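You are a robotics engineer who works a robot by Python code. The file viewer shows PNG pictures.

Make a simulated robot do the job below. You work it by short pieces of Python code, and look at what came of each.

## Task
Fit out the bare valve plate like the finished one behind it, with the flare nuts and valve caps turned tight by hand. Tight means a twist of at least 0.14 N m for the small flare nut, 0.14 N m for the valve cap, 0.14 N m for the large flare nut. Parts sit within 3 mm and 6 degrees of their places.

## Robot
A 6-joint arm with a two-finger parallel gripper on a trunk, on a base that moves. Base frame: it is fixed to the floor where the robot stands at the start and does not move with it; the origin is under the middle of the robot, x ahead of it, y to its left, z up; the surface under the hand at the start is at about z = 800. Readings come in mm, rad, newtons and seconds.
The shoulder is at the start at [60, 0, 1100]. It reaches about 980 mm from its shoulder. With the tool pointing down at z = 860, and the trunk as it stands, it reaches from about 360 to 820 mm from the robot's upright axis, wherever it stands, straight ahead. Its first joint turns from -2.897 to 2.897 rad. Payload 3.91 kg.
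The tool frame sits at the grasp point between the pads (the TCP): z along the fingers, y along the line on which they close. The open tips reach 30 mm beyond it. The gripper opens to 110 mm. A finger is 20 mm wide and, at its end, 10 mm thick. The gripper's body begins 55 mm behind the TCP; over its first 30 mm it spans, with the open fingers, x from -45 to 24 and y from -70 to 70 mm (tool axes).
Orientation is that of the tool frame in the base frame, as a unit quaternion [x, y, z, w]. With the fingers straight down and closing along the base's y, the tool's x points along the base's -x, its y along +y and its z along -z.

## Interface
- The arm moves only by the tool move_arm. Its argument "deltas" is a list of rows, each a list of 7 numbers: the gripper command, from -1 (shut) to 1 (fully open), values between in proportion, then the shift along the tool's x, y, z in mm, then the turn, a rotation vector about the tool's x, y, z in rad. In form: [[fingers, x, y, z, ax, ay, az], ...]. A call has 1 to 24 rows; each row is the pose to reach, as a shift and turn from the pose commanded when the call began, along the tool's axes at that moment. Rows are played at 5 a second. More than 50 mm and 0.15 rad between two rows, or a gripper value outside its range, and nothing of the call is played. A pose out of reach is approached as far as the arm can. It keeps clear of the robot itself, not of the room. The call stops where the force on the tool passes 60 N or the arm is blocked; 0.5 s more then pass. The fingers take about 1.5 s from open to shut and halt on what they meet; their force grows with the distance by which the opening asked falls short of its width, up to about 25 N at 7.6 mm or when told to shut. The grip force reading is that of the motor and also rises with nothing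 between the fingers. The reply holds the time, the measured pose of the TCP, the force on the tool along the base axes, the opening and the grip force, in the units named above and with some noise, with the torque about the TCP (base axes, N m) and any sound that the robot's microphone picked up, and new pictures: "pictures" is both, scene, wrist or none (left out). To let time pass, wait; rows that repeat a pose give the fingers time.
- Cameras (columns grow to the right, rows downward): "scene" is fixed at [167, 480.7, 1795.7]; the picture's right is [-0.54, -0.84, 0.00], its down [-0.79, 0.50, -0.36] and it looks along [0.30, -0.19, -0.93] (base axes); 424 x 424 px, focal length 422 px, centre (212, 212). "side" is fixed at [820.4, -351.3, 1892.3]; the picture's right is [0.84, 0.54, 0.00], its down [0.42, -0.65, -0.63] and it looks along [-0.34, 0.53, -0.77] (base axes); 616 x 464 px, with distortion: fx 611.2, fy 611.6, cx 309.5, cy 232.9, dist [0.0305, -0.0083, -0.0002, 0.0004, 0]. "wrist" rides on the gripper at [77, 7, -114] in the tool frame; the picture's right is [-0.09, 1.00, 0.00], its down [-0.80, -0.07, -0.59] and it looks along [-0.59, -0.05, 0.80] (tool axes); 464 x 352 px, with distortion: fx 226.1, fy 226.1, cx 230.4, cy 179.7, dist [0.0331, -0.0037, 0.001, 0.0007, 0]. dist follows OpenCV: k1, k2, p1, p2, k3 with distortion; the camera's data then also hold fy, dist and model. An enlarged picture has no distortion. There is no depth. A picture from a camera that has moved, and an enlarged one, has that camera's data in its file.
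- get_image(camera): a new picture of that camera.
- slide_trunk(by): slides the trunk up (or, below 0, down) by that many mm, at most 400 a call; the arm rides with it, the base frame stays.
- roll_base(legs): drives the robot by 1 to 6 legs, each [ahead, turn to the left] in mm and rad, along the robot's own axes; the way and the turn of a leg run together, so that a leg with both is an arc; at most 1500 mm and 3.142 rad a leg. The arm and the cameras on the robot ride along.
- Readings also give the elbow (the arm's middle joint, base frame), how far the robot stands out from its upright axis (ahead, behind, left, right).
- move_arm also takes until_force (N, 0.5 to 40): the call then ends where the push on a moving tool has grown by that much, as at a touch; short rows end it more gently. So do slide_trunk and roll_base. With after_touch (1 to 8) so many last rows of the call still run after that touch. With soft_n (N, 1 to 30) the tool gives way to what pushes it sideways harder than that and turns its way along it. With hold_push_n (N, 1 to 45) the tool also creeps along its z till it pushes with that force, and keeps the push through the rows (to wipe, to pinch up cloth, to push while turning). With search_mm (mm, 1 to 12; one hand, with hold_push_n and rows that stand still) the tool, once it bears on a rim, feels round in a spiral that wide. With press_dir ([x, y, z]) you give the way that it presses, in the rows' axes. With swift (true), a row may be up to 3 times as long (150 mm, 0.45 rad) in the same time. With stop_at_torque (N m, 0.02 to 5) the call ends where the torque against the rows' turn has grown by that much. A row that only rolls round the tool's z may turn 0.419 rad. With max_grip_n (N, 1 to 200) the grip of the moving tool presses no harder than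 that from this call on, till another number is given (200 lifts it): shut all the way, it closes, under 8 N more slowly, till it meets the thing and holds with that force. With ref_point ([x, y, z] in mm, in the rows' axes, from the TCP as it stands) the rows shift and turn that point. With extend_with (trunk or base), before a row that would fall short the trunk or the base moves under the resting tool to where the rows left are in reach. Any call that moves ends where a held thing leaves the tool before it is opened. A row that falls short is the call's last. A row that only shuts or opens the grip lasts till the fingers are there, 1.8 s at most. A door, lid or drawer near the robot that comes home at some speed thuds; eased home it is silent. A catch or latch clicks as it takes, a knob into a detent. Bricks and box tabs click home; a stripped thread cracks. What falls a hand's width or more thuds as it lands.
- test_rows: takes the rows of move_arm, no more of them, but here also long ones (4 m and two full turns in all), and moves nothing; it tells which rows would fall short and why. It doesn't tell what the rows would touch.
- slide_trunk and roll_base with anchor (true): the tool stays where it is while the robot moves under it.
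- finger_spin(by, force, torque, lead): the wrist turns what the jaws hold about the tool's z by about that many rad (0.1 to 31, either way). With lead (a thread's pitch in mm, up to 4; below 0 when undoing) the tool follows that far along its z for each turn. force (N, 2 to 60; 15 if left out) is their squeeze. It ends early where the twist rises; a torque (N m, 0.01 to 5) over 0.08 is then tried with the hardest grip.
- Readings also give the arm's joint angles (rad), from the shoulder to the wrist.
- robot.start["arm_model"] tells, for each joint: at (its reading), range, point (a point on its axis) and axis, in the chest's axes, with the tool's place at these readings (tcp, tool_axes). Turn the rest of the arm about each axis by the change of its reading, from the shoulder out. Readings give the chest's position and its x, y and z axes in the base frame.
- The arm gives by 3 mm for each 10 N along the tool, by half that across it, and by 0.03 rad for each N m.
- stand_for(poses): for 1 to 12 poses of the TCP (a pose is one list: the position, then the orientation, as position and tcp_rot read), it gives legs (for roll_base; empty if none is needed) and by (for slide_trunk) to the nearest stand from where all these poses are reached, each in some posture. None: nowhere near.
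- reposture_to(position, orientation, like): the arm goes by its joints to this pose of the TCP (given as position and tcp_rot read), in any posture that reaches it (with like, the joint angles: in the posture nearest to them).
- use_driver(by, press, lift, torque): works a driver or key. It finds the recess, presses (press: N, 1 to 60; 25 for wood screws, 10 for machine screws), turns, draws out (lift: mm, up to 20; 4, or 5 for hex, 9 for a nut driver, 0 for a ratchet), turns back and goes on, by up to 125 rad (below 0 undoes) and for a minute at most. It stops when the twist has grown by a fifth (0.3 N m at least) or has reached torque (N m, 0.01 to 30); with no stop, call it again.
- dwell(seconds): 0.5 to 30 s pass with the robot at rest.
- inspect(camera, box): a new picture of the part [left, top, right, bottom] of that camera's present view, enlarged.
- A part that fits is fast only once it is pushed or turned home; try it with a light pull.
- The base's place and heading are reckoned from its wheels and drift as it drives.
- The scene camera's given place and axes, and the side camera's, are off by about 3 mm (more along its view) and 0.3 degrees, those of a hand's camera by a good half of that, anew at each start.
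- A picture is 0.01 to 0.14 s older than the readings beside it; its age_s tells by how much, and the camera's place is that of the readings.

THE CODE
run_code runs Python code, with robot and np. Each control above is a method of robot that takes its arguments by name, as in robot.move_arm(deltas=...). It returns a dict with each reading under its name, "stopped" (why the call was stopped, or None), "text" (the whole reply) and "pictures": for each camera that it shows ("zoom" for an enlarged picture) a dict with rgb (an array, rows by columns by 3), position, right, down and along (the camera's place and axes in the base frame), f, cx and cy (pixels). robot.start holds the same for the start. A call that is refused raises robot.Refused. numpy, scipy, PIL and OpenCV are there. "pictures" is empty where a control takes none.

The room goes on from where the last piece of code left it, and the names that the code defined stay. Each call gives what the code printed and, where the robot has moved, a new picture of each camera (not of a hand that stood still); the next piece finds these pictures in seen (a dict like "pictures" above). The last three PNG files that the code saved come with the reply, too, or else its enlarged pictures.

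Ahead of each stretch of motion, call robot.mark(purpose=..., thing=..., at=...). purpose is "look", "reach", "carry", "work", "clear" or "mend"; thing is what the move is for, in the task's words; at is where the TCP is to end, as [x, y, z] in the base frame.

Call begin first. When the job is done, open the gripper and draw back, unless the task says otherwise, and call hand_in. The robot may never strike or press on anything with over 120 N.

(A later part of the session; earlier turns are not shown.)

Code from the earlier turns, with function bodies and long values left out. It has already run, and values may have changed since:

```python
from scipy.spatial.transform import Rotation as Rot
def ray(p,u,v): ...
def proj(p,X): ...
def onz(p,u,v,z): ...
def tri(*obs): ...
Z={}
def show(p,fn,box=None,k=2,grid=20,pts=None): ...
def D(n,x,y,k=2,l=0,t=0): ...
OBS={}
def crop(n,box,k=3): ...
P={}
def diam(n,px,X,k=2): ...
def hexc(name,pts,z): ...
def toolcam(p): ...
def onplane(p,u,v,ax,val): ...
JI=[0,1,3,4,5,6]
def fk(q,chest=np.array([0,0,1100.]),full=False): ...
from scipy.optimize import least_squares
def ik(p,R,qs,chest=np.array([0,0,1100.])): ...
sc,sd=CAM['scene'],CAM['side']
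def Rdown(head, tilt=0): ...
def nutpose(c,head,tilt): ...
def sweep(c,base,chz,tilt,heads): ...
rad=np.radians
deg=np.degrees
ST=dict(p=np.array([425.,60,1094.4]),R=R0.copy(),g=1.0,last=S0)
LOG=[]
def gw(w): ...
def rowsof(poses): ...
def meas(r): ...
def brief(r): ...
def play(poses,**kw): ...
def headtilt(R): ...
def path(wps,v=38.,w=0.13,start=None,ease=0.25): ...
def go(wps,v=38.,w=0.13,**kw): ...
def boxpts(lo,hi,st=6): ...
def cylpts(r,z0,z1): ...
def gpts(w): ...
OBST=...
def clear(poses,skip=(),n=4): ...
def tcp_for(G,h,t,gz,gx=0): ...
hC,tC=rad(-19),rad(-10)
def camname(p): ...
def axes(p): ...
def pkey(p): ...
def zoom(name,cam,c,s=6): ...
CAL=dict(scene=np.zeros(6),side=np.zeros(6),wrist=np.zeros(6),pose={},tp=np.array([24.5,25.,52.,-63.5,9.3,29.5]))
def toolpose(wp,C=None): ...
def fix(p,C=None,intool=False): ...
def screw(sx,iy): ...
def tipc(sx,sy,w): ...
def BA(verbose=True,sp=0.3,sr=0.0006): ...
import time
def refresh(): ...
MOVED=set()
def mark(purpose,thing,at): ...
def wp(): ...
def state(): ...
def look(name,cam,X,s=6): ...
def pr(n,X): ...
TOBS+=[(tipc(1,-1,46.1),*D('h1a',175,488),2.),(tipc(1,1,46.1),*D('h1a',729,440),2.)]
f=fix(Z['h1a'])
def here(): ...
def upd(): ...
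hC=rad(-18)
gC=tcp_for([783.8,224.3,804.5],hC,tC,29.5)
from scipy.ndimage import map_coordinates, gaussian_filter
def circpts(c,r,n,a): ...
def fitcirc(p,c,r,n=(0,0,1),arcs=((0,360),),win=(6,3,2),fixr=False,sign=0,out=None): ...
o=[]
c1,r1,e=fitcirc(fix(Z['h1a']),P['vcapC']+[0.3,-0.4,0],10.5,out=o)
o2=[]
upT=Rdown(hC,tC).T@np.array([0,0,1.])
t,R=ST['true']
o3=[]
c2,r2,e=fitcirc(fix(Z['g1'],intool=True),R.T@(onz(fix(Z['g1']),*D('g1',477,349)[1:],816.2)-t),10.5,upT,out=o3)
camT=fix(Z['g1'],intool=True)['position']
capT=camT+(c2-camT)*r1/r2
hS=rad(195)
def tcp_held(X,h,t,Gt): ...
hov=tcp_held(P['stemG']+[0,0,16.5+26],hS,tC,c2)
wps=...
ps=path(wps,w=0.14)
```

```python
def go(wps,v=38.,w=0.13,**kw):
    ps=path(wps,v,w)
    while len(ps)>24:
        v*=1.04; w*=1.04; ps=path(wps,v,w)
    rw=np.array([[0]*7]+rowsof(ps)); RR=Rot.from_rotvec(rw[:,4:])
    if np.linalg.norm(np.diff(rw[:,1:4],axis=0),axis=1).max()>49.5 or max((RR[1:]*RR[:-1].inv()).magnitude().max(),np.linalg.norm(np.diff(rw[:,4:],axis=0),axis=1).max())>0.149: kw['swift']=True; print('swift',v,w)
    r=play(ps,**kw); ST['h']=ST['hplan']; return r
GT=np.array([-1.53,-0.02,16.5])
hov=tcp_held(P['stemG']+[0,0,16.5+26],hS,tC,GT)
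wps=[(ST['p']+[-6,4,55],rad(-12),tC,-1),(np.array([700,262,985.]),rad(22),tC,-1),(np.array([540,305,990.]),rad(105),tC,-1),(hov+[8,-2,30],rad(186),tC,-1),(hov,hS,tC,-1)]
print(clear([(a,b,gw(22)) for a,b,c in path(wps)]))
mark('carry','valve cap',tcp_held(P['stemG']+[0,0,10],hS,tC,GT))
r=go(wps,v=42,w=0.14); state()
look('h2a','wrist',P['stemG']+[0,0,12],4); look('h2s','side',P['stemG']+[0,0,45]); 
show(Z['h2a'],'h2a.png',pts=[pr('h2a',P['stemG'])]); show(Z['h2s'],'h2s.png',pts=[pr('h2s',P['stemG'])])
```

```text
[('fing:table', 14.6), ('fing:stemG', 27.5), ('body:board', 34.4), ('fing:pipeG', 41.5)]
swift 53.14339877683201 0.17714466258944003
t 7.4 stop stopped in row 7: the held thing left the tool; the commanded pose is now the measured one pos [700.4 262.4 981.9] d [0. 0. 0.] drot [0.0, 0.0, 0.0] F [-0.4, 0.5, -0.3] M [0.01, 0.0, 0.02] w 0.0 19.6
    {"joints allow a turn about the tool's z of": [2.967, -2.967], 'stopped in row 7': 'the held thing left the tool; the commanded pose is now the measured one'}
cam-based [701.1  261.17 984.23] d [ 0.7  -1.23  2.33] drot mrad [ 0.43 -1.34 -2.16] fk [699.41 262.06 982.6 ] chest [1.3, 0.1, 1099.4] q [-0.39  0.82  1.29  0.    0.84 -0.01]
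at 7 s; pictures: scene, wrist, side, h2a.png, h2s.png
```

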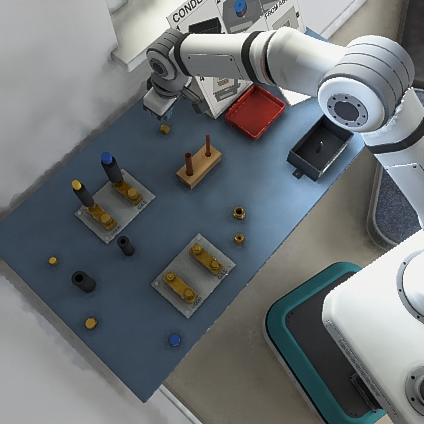

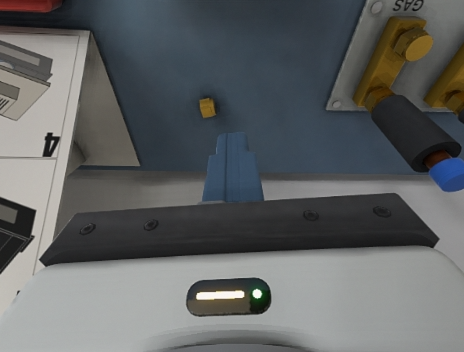

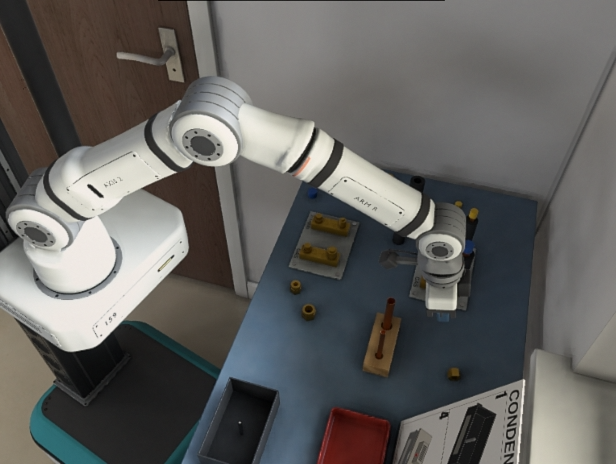

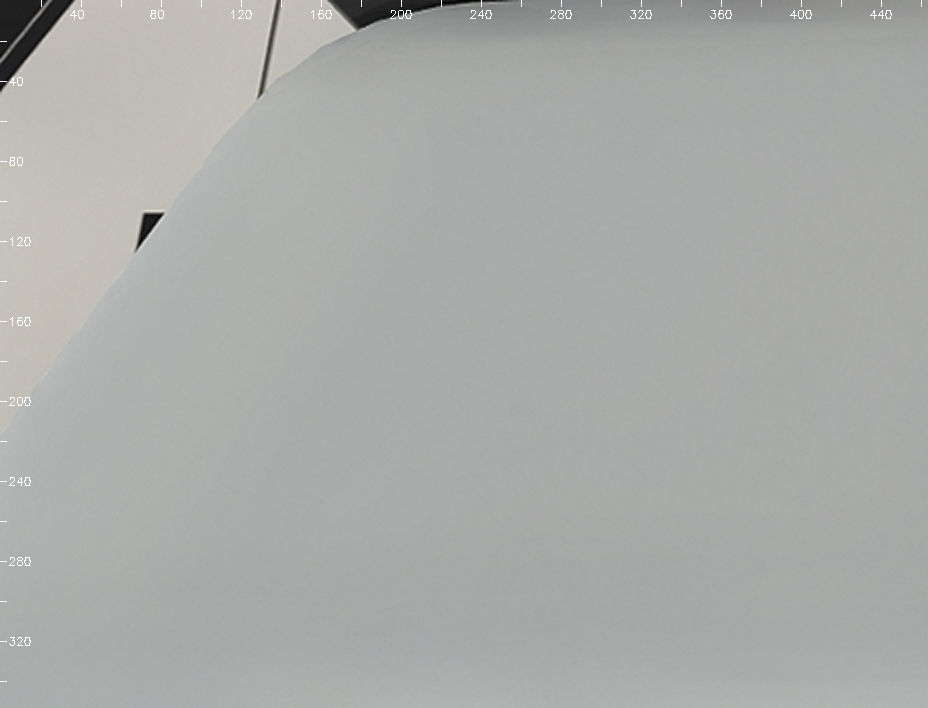

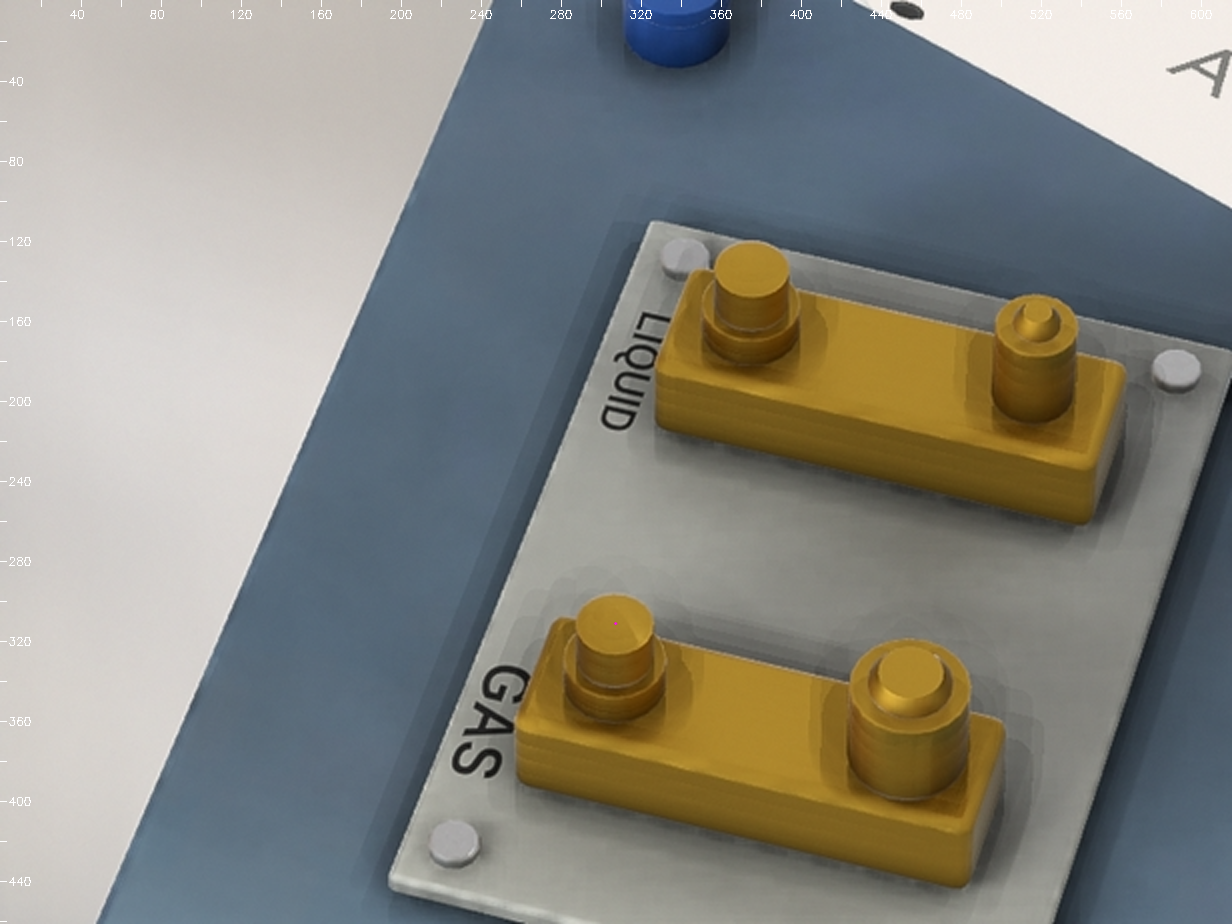

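```python
print(r['text'])
print(np.array(rowsof(path(wps,53,0.177,start=(LOG[1][0],hC,tC,-1))))[:8,0])
w_=wp(); X,e=tri((fix(w_),207,107),(fix(sd),454,374),(fix(sc),164,130)); print(X,e)
look('d_w','wrist',X); look('d_s','side',X); look('d_c','scene',X)
show(Z['d_w'],'d_w.png',[132,76,332,276],4,10); show(Z['d_s'],'d_s.png',[228,150,388,310],5,10); show(Z['d_c'],'d_c.png',[152,152,272,272],6,10)
```

```text
time_s: 7.4
position: [700.4, 262.4, 981.9]
tcp_rot: [-0.198, 0.976, 0.017, 0.088]
wrist_force: [-0.4, 0.5, -0.3]
ft_torque: [0.01, 0.0, 0.02]
grip_width: 0.0
grip_force: 19.6
joint angles: [-0.389, 0.822, 0.0, 1.295, 0.0, 0.845, -0.01]
elbow: [354.4, 120.4, 1344.0]
joints allow a turn about the tool's z of: [2.967, -2.967]
trunk travel left (down, up): [-525.0, 85.0]
robot x, y, heading: [-0.7, -1.9, 0.0]
stands out: [738.0, 260.0, 319.0, 263.0]
chest position: [1.3, 0.1, 1099.4]
chest axes: [[1.0, 0.0, -0.0007], [0.0, 1.0, -0.0001], [0.0007, 0.0001, 1.0]]
stopped in row 7: the held thing left the tool; the commanded pose is now the measured one
[-1. -1. -1. -1. -1. -1. -1. -1.]
[762.63 250.8  810.1 ] [1.78, 0.73, 1.49]
at 7 s; pictures: d_w.png, d_s.png, d_c.png
```

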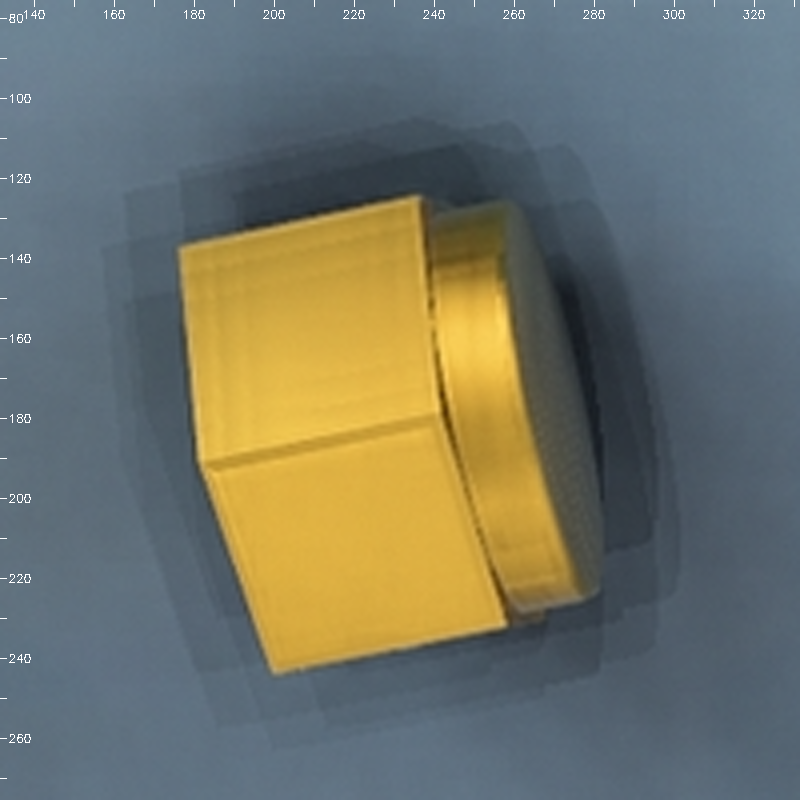

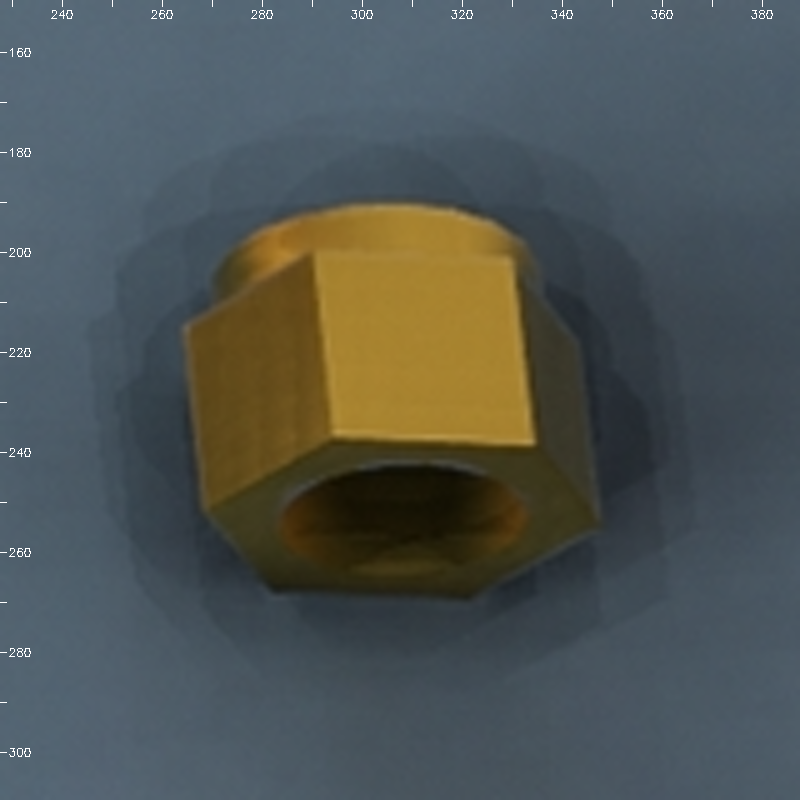

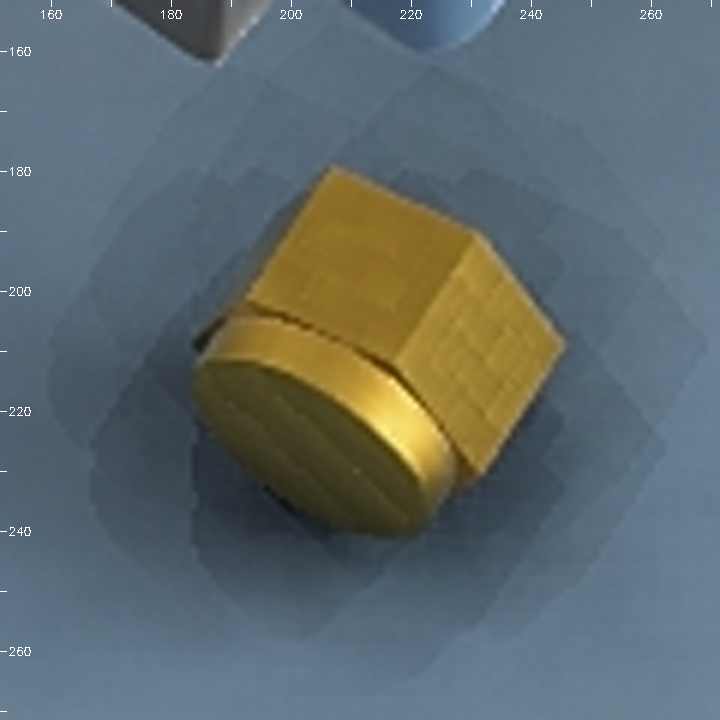

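```python
W_=lambda x,y:D('d_w',x,y,4,132,76); S_=lambda x,y:D('d_s',x,y,5,228,150); C_=lambda x,y:D('d_c',x,y,6,152,152)
OBS['dnb']=[W_(180,247),S_(205,511),C_(566,343)]; OBS['dnt']=[W_(420,196),S_(185,328),C_(482,475)]
OBS['d1b']=[W_(203,467),S_(333,437),C_(480,232)]; OBS['d1t']=[W_(440,416),S_(313,252),C_(393,367)]
OBS['d2b']=[W_(275,674),S_(536,445),C_(333,167)]; OBS['d2t']=[W_(506,626),S_(513,258),C_(244,298)]
BA(sp=0.6,sr=0.001)
for k in ['dnb','dnt','d1b','d1t','d2b','d2t']: print(k,P[k])
ax=sum(P[k+'t']-P[k+'b'] for k in ['dn','d1','d2'])/3; print('axis',ax,np.linalg.norm(ax),deg(np.arctan2(ax[1],ax[0])))
cr=(P['d2b']+P['d2t']-P['d1b']-P['d1t'])/2; print(deg(np.arctan2(cr[1],cr[0]))+90,np.linalg.norm(cr))
cm=(P['d1b']+P['d1t']+P['d2b']+P['d2t'])/4-[0,0,11]; print('hex centre',cm)
o=[];axu=np.array([ax[0],ax[1],0])/np.hypot(*ax[:2]); print('bore',fitcirc(fix(Z['d_s']),cm-axu*6.5,7.7,axu,win=(3,2)))
refresh(); OBST['dcap']=(cm+[0,0,11],13)
hP=np.arctan2(-axu[1],-axu[0])
for tl in (-20,-25,-30,-35):
    g=tcp_for(cm+axu*1.5,hP,rad(tl),24); R=Rdown(hP,rad(tl))
    print(tl,clear([(g,R,gw(40))],skip=['dcap']),ik(g,R,ST['last']['joint angles'])[0][JI])
```

```text
rms 0.48201155850578525
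scene [-0.37 -2.71 -2.02] [-3.09 -4.69 -0.52]
side [-3.8  -1.06 -0.25] [ 2.31 -3.    3.07]
wrist [-1.92 -1.63  1.61] [ 2.41 -0.04  0.79]
wrist sd [0.25 0.12 0.52 0.89 1.58 1.05] tp [ 23.    25.14  45.83 -62.66   9.6   29.34]
pose [0.52 0.2  0.29] [ 0.22  0.1  -0.18]
pose [-0.86 -0.71 -0.54] [-0.34  0.41 -0.06]
pose [0.51 0.66 0.35] [-0.11  0.18 -0.08]
worst [('tool', 'wrist', [-1.7, 3.6]), ('tool', 'wrist', [-3.1, 1.7]), ('tool', 'wrist', [2.6, -2.3]), ('tool', 'wrist', [0.9, 1.3]), ('tool', 'wrist', [1.5, -0.3]), ('tool', 'wrist', [0.7, -1.1])]
stemL [343.85 427.89 842.29] [0.63 0.68 1.07]
noseL [397.6  443.29 848.46] [0.61 0.66 1.03]
stemG [368.65 341.67 842.28] [0.58 0.61 1.  ]
noseG [422.61 357.03 848.77] [0.54 0.58 0.94]
vcapA [410.07 648.78 815.17] [0.76 0.87 1.21]
vcapC [783.97 225.11 816.5 ] [0.58 0.45 0.8 ]
pipeG [606.55 264.64 918.35] [0.46 0.44 0.79]
pipeL [625.91 197.41 918.75] [0.45 0.42 0.77]
blk3b [609.35 166.94 799.94] [0.52 0.46 0.9 ]
dnb [756.01 237.25 810.72]
dnt [749.59 248.51 810.45]
d1b [761.47 240.51 821.85]
d1t [755.05 251.62 821.69]
d2b [772.4  246.86 821.72]
d2t [765.88 257.99 821.76]
axis [-6.45 11.17 -0.13] 12.901279831029944 120.01283204773239
120.31582813277294 12.602390967741423
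hex centre [763.7  249.25 810.75]
bore (array([766.87, 243.57, 810.99]), np.float64(7.416407875893714), 0.42)
-20 [('fing:table', 2.2), ('body:f_blue', 25.9), ('body:dcap', 64.8), ('body:pipeG', 66.5)] [-0.45  1.29  0.79 -0.4   1.07  1.69]
-25 [('fing:table', 1.6), ('body:f_blue', 17.2), ('body:pipeG', 63.5), ('body:dcap', 64.2)] [-0.47  1.3   0.79 -0.5   1.08  1.77]
-30 [('fing:table', 1.1), ('body:f_blue', 9.8), ('body:f_capG', 50.5), ('body:pipeG', 62.4)] [-0.5   1.32  0.79 -0.59  1.1   1.84]
-35 [('fing:table', 0.6), ('body:f_blue', 3.6), ('body:f_capG', 36.3), ('body:table', 62.2)] [-0.52  1.33  0.78 -0.69  1.13  1.9 ]
at 7 s; pictures: none, as the robot has not moved
```

```python
TZ=799.8
tP=rad(-25); gP=tcp_for(cm+axu*1.0,hP,tP,23.6); ST['h']=rad(22)
wps=[(np.array([738,250,945.]),rad(-22),rad(-14),gw(44)),(gP+[4,-8,62],rad(-54),rad(-23),gw(44)),(gP+[0,0,26],hP,tP,gw(44))]
ps=path(wps,v=30); print(len(ps),clear(ps))
mark('mend','valve cap',gP)
r=go(wps,v=30); state()
look('h3a','wrist',cm+[0,0,15],4)
show(Z['h3a'],'h3a.png',pts=[pr('h3a',P[k]) for k in ['dnb','dnt','d1b','d1t','d2b','d2t']])
```

```text
14 [('fing:dcap', 11.3), ('body:f_blue', 17.9), ('fing:table', 26.9), ('body:pipeG', 66.4)]
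t 10.8 stop None pos [757.9 258.  859. ] d [-0.31 -0.75  0.86] drot [-0.0005, 0.0005, -0.0052] F [0.4, -0.3, -0.6] M [0.0, 0.02, 0.02] w 43.8 0.1
    {"joints allow a turn about the tool's z of": [1.222, -4.712]}
cam-based [757.21 257.31 859.91] d [-1.   -1.43  1.76] drot mrad [-2.68 -0.01 -5.64] fk [757.2  257.94 858.32] chest [-0.1, 0.6, 1099.6] q [-0.47  1.25  0.81 -0.49  1.1   1.75]
at 11 s; pictures: scene, wrist, side, h3a.png
```

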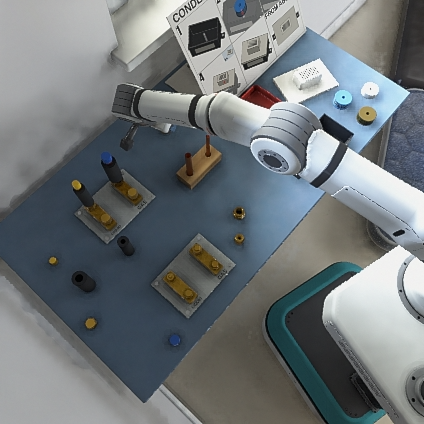

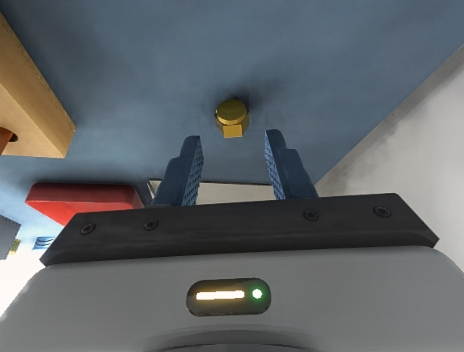

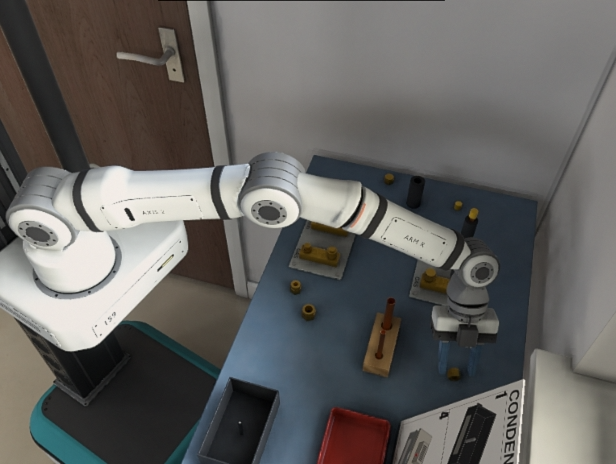

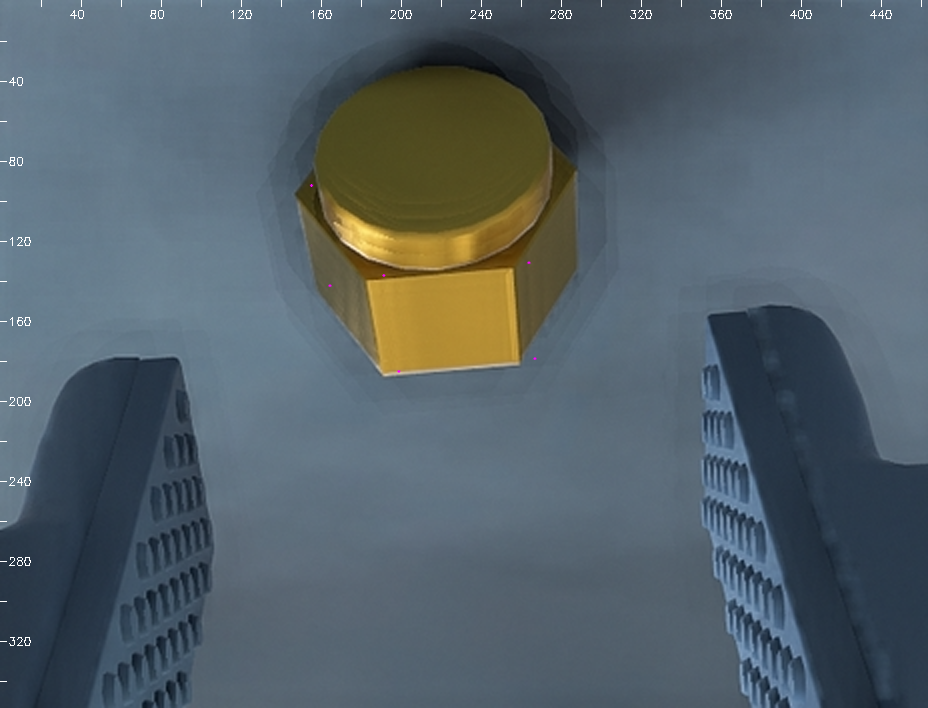

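```python
for k,q in dict(dnt=(295,194),dnb=(315,284),d1t=(367,280),d1b=(383,376),d2t=(514,268),d2b=(520,364)).items(): OBS[k].append(D('h3a',*q))
t0=time.time(); BA(False,sp=0.6,sr=0.001); print(time.time()-t0)
t,R=upd(); print(t,ST['off'])
look('h3s','side',ST['p']+[0,0,15])
tp=CAL['tp']
show(Z['h3s'],'h3s.png',pts=[pr('h3s',t+R@screw(-1,i)(tp)) for i in (-2,-1,1,2)]+[pr('h3s',t+R@tipc(-1,i,45.2)(tp)) for i in (-1,1)]+[pr('h3s',P[k]) for k in ['dnb','d1b','d2b']])
```

```text
13.27841854095459
[757.91 257.61 859.73] [-0.3  -1.14  1.59]
at 11 s; pictures: h3s.png
```

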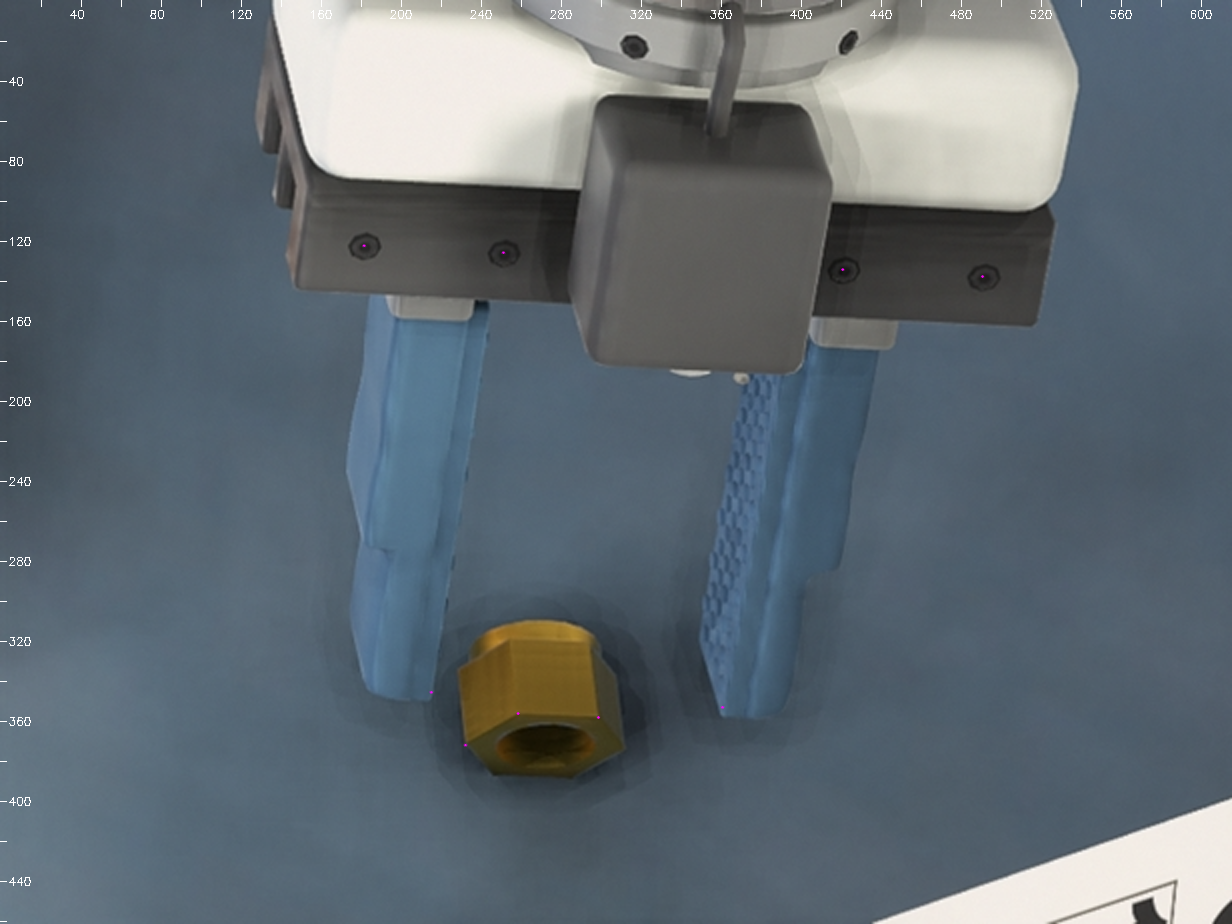

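```python
CAL['tp'][5]=30.
gP=tcp_for(cm+axu*1.0,hP,tP,24.0)
ps=path([(gP-ST['off'],hP,tP,gw(36))],v=8)
r=play(ps,until_force=4); 
r=play([(ST['p'],ST['R'],-1)]*2)
look('g2','wrist',cm+[0,0,3],5); show(Z['g2'],'g2.png')
look('g2s','side',cm+[0,0,10]); show(Z['g2s'],'g2s.png',[188,111,428,351],3)
```

```text
t 13.1 stop None pos [757.5 259.6 832.9] d [-0.93 -0.43  1.99] drot [-0.0009, 0.003, -0.0075] F [0.3, -0.5, 0.5] M [-0.02, -0.02, -0.01] w 35.8 0.3
    {"joints allow a turn about the tool's z of": [1.222, -4.712]}
t 14.1 stop None pos [757.7 259.6 832.6] d [-0.73 -0.43  1.69] drot [-0.0009, 0.003, -0.0075] F [0.6, 1.0, 0.1] M [0.01, -0.02, -0.02] w 24.4 25.7
    {'mean force': [-0.02, 0.17, 0.22], "joints allow a turn about the tool's z of": [1.222, -4.712]}
at 14 s; pictures: scene, wrist, side, g2.png, g2s.png
```

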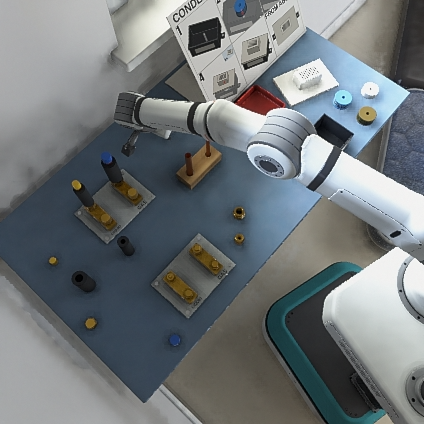

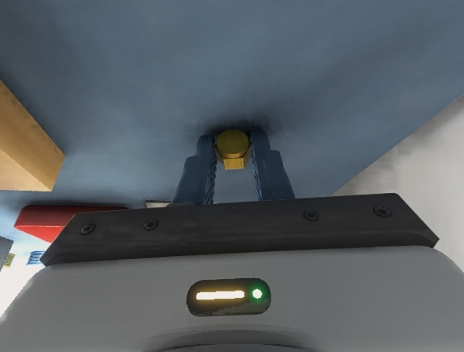

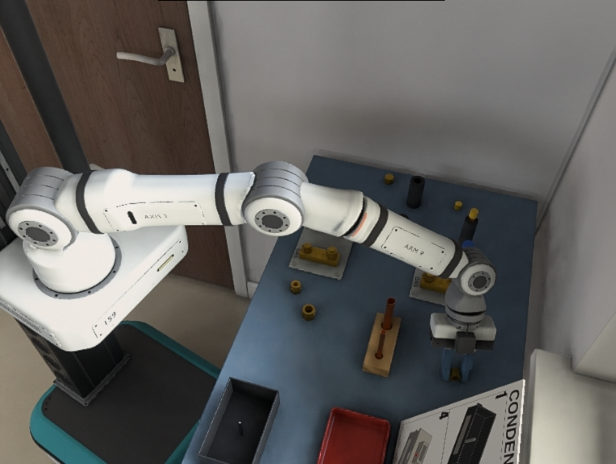

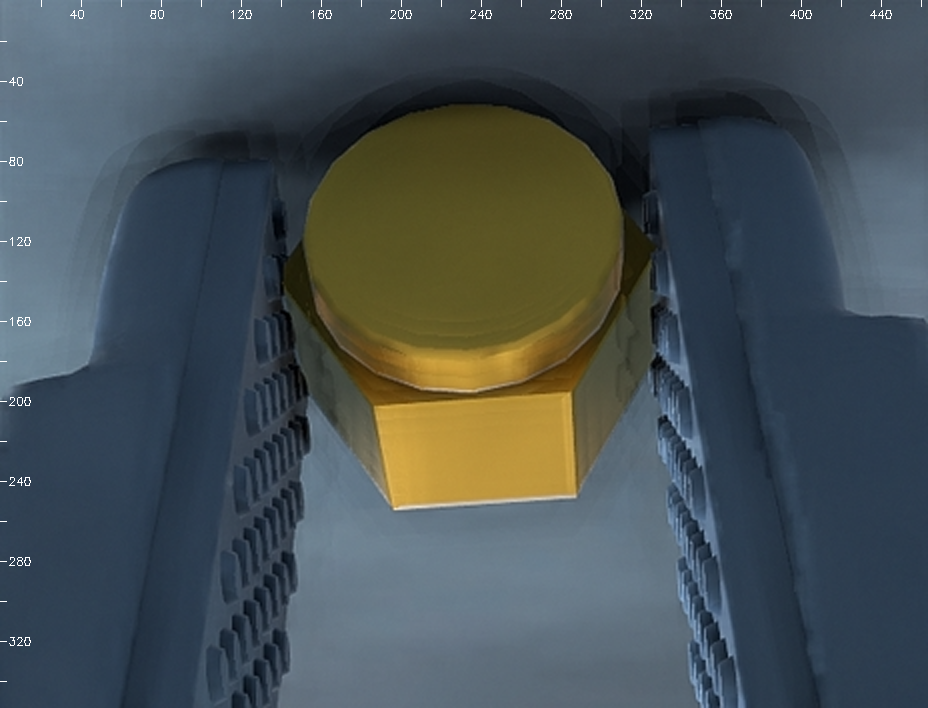

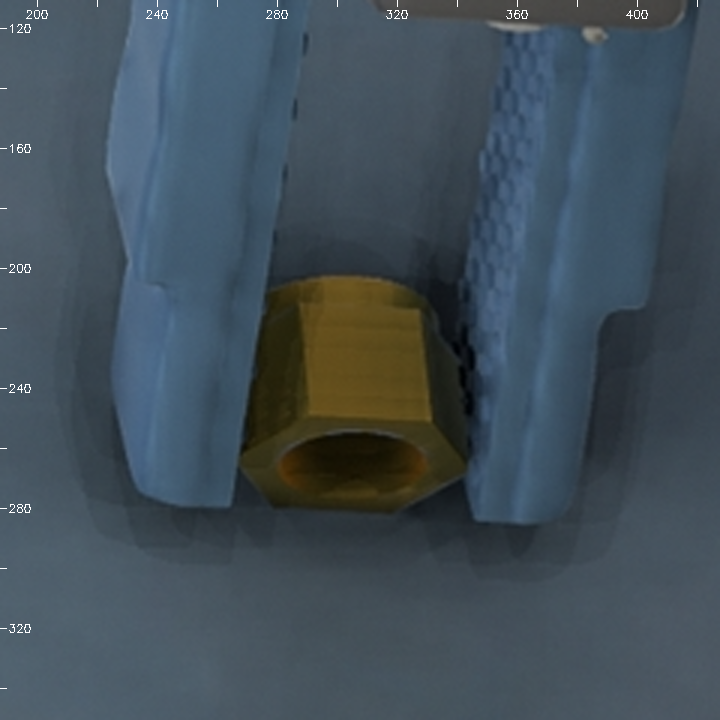

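```python
def hexv(i,z,Rr=12.65): return np.array([Rr*np.cos(i*np.pi/3),Rr*np.sin(i*np.pi/3),z])
def fitpose(t0,R0_,pts,circs=(),prior=None):
    """pts: (pic,model point,u,v); circs: (pic,z,r,edge points)"""
    def f(x):
        R=Rot.from_rotvec(x[3:]/100).as_matrix()@R0_; t=t0+x[:3]; r=[]
        for p,m,u,v in pts: r.append((proj(p,t+R@m)-[u,v]))
        for p,z,rr,E in circs:
            c=t+R@[0,0,z]; n=R[:,2]; E=np.array(E); d=np.outer((E[:,0]-p['cx'])/p['f'],p['right'])+np.outer((E[:,1]-p['cy'])/p['f'],p['down'])+p['along']
            Y=p['position']+d*(((c-p['position'])@n)/(d@n))[:,None]; r.append((np.linalg.norm(Y-c,axis=1)-rr)*p['f']/((c-p['position'])@p['along'])*0.5)
        if prior is not None: r.append(x/prior)
        return np.concatenate(r)
    s=least_squares(f,np.zeros(6),loss='soft_l1'); x=s.x
    return t0+x[:3],Rot.from_rotvec(x[3:]/100).as_matrix()@R0_,round(float(np.sqrt(np.mean(s.fun**2))),2)
Rp=Rdown(hP,tP); zc=Rp.T@axu; xc=np.array([0,1.,0]); Rcap=np.stack([xc,np.cross(zc,xc),zc],1); print(Rcap)
t0=np.array([0,0,24.])-zc*7.45   # centre of the cap's mouth, tool frame
g2=fix(Z['g2'],intool=True); o=[]; c,rr,e=fitcirc(g2,t0+zc*16.6,10.35,zc,win=(8,4,2),out=o); print(c,rr,e)
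sy=1 if Rcap[2,1]<0 else -1
pts=[(g2,hexv(0,12.9),*D('g2',655,247)[1:]),(g2,hexv(3,12.9),*D('g2',282,281)[1:]),(g2,hexv(sy,12.9),*D('g2',573,391)[1:]),(g2,hexv(2*sy,12.9),*D('g2',374,406)[1:]),(g2,hexv(sy,0),*D('g2',577,497)[1:]),(g2,hexv(2*sy,0),*D('g2',393,510)[1:])]
tcap,Rcap2,e=fitpose(t0,Rcap,pts,[(g2,16.6,10.35,o)]); print(t0,tcap,Rcap2[:,2],zc,e,deg(np.arctan2(Rcap2[0,2],-Rcap2[2,2])))
OBST.pop('dcap',None)
hS=rad(-48); tS=rad(65)
hov=tcp_held(P['stemG']+[0,0,24],hS,tS,tcap)
p0=ST['p']
wps=[(p0+[2,-4,45],hP,tP,-1),(p0+[-25,8,135],hP,rad(-15),-1),(np.array([590,290,1000.]),rad(-56),rad(15),-1),(hov+[45,-10,75],rad(-50),rad(55),-1),(hov,hS,tS,-1)]
ps=path(wps,v=30,w=0.1); print(len(ps),clear([(a,b,gw(25)) for a,b,c in ps],n=6))
q=ST['last']['joint angles']
for a,b,c in ps[::3]+ps[-1:]: q,e=ik(a,b,q); print(a,q[JI],round(e,1))
for h in range(-48,-130,-15):
    a=tcp_held(P['stemG']+[0,0,-9],rad(h),tS,tcap); b=Rdown(rad(h),tS); q,e=ik(a,b,q); print(h,q[JI],clear([(a,b,gw(25))],skip=['stemG']))
print(robot.test_rows(deltas=rowsof(ps[::-2][::-1]))['text'])
```

```text
[[ 0.    0.42  0.91]
 [ 1.   -0.   -0.  ]
 [ 0.    0.91 -0.42]]
[ 8.19  0.02 19.92] 10.323650490139357 0.38
[-6.75  0.   27.15] [-7.  -0.1 27.1] [ 0.91  0.01 -0.42] [ 0.91 -0.   -0.42] 0.52 65.39589321455371
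23 [('fing:table', 9.5), ('body:f_blue', 18.5), ('fing:stemG', 20.9), ('fing:noseG', 28.5), ('body:nutL', 47.8), ('fing:pipeG', 48.0)]
[759.47 258.61 840.74] [-0.47  1.29  0.79 -0.5   1.09  1.76] 0.0
[754.83 259.   917.03] [-0.46  1.15  0.85 -0.44  1.15  1.69] 0.0
[710.12 273.08 978.67] [-0.44  0.96  1.04 -0.18  1.14  1.56] 0.0
[628.62 284.57 997.33] [-0.43  0.76  1.36  0.14  1.04  1.35] 0.0
[555.65 295.21 998.23] [-0.4   0.67  1.58  0.46  1.03  1.09] 0.0
[491.35 304.8  985.82] [-0.38  0.65  1.76  0.76  1.09  0.81] 0.0
[426.14 315.82 958.64] [-0.37  0.72  1.9   0.99  1.2   0.53] 0.0
[386.82 324.49 893.95] [-0.39  0.89  1.93  1.11  1.25  0.32] 0.0
[382.97 325.46 884.78] [-0.4   0.92  1.93  1.12  1.25  0.3 ] 0.0
-48 [-0.4   0.99  1.9   1.14  1.23  0.25] [('fing:noseG', 12.1), ('body:nutL', 16.3), ('body:nutG', 28.2), ('fing:table', 30.2)]
-63 [-0.37  0.95  2.06  1.41  1.15  0.14] [('body:nutL', 14.1), ('fing:noseG', 19.0), ('body:nutG', 28.4), ('fing:table', 30.2)]
-78 [-0.38  0.93  2.22  1.74  1.14 -0.01] [('body:nutL', 14.1), ('fing:noseG', 22.6), ('fing:table', 30.2), ('body:nutG', 34.4)]
-93 [-0.42  0.93  2.36  2.1   1.2  -0.14] [('body:nutL', 14.1), ('fing:noseG', 20.9), ('fing:table', 30.2), ('body:table', 36.5)]
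-108 [-0.53  0.94  2.47  2.48  1.34 -0.18] [('fing:noseG', 21.5), ('body:nutL', 28.9), ('fing:table', 30.2), ('body:table', 36.5)]
-123 [-0.71  0.96  2.53  2.88  1.47 -0.1 ] [('fing:noseG', 24.8), ('fing:table', 30.2), ('body:nutL', 33.7), ('body:table', 36.5)]
every row is in reach
at 14 s; pictures: scene, wrist, side
```

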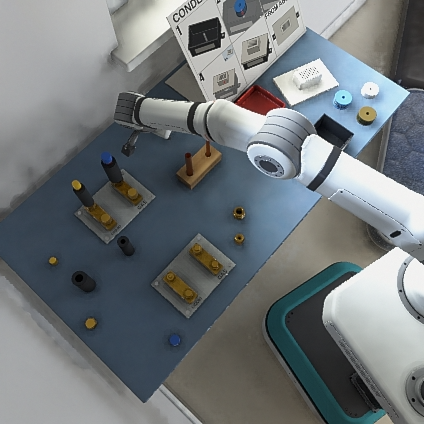

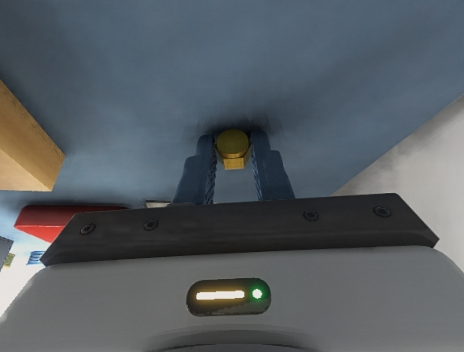

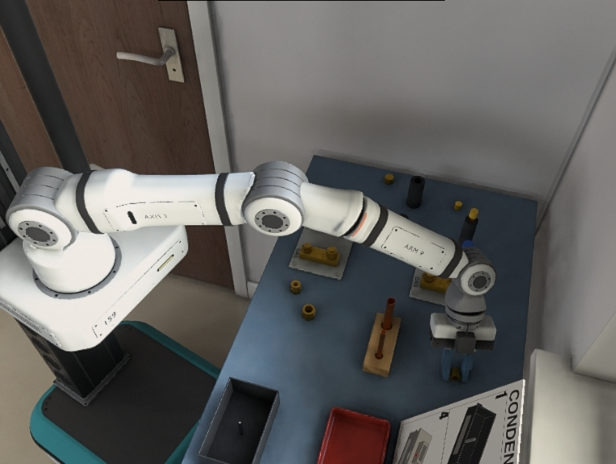

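```python
mark('mend','valve cap',tcp_held(P['stemG'],hS,tS,tcap))
r=go([(ST['p']+[1,-2,25],hP,tP,-1)],v=10)
look('g3','wrist',ST['p']+ST['R']@[0,0,21],5)
print(fitcirc(fix(Z['g3'],intool=True),c if False else tcap+Rcap2[:,2]*16.6,10.35,zc,win=(8,4,2)), tcap+Rcap2[:,2]*16.6)
show(Z['g3'],'g3.png',pts=[proj(fix(Z['g3'],intool=True),tcap+Rcap2@m) for _,m,_,_ in pts])
```

```text
t 15.6 stop None pos [759.3 258.2 855.5] d [-0.13  0.17 -0.41] drot [-0.0009, 0.003, -0.0075] F [0.1, 0.0, -0.5] M [0.0, 0.01, 0.03] w 24.4 25.1
    {"joints allow a turn about the tool's z of": [1.222, -4.712]}
(array([ 8.08,  0.  , 20.17]), np.float64(10.308725329067967), 0.35) [ 8.09  0.04 20.19]
at 16 s; pictures: scene, wrist, side, g3.png
```

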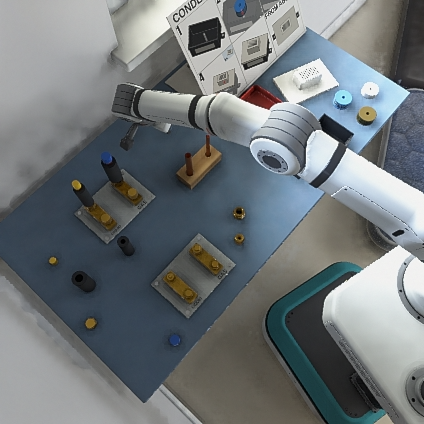

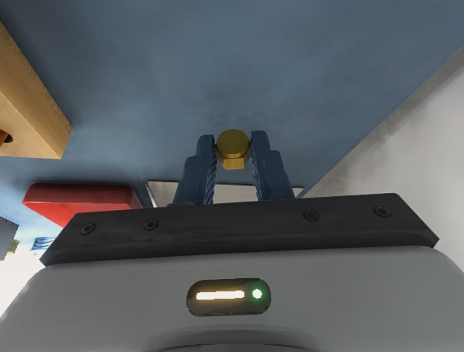

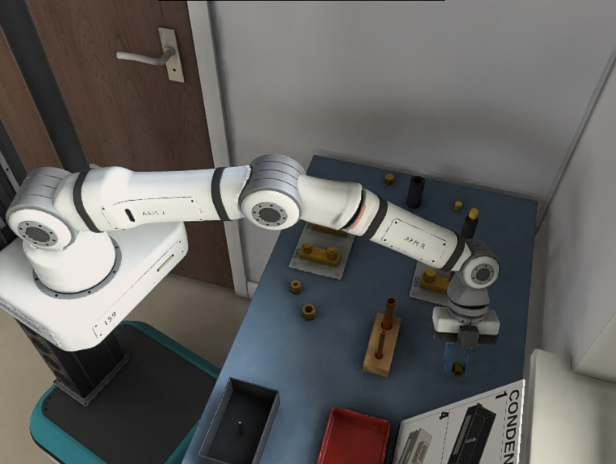

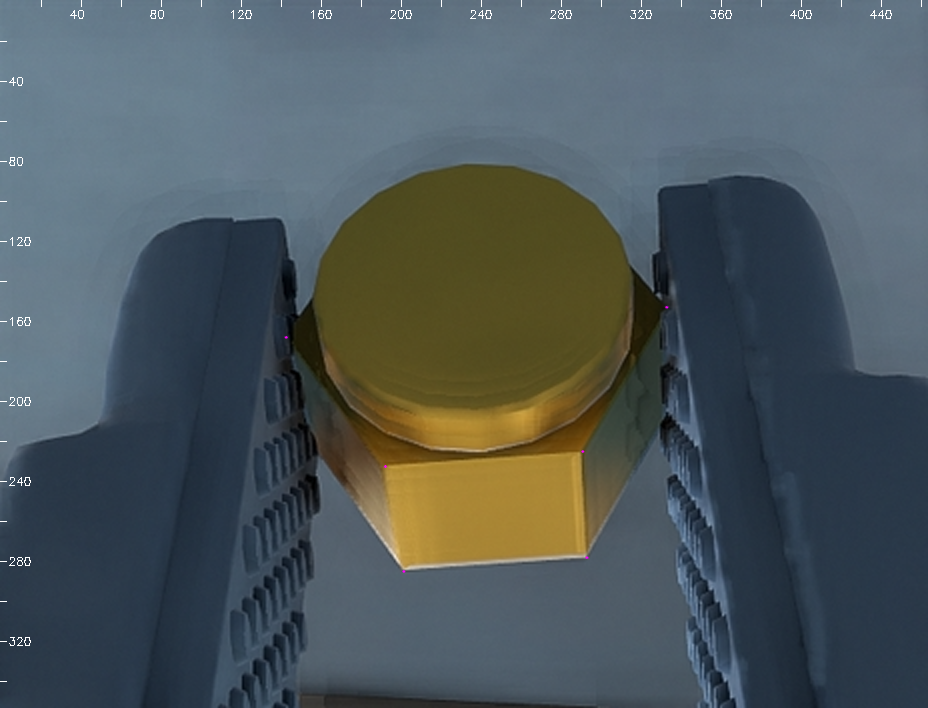

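```python
hS=rad(-46); tS=rad(65.2)
hov=tcp_held(P['stemG']+[0,0,22],hS,tS,tcap)
wps=[(p0+[2,-4,70],hP,rad(-23),-1),(p0+[-30,10,140],hP,rad(-13),-1),(np.array([590,290,1000.]),rad(-56),rad(15),-1),(hov+[45,-10,75],rad(-49),rad(55),-1),(hov,hS,tS,-1)]
ps=path(wps,v=28,w=0.1); print(len(ps),clear([(a,b,gw(25)) for a,b,c in ps],n=4))
r=go(wps,v=28,w=0.1); state()
look('h4a','wrist',P['stemG']+[0,0,18],4); look('h4c','scene',P['stemG']+[0,0,20]); look('h4s','side',P['stemG']+[0,0,20])
show(Z['h4a'],'h4a.png',pts=[pr('h4a',P['stemG'])]); show(Z['h4c'],'h4c.png'); show(Z['h4s'],'h4s.png')
```

```text
22 [('fing:stemG', 18.9), ('body:f_blue', 20.4), ('fing:noseG', 26.4), ('fing:table', 34.4)]
t 20.4 stop None pos [383.1 328.1 883.4] d [-0.46  2.17  0.69] drot [0.0009, -0.0064, -0.0046] F [-0.5, -1.2, -0.8] M [-0.02, 0.01, 0.0] w 24.4 24.7
    {"joints allow a turn about the tool's z of": [2.618, -3.316]}
cam-based [382.89 326.8  882.72] d [-0.68  0.86  0.01] drot mrad [ 2.07 -6.78 -5.55] fk [382.38 327.6  882.42] chest [-0.2, 0.6, 1099.6] q [-0.41  0.93  1.91  1.1   1.26  0.3 ]
at 20 s; pictures: scene, wrist, side, h4a.png, h4c.png, h4s.png
```

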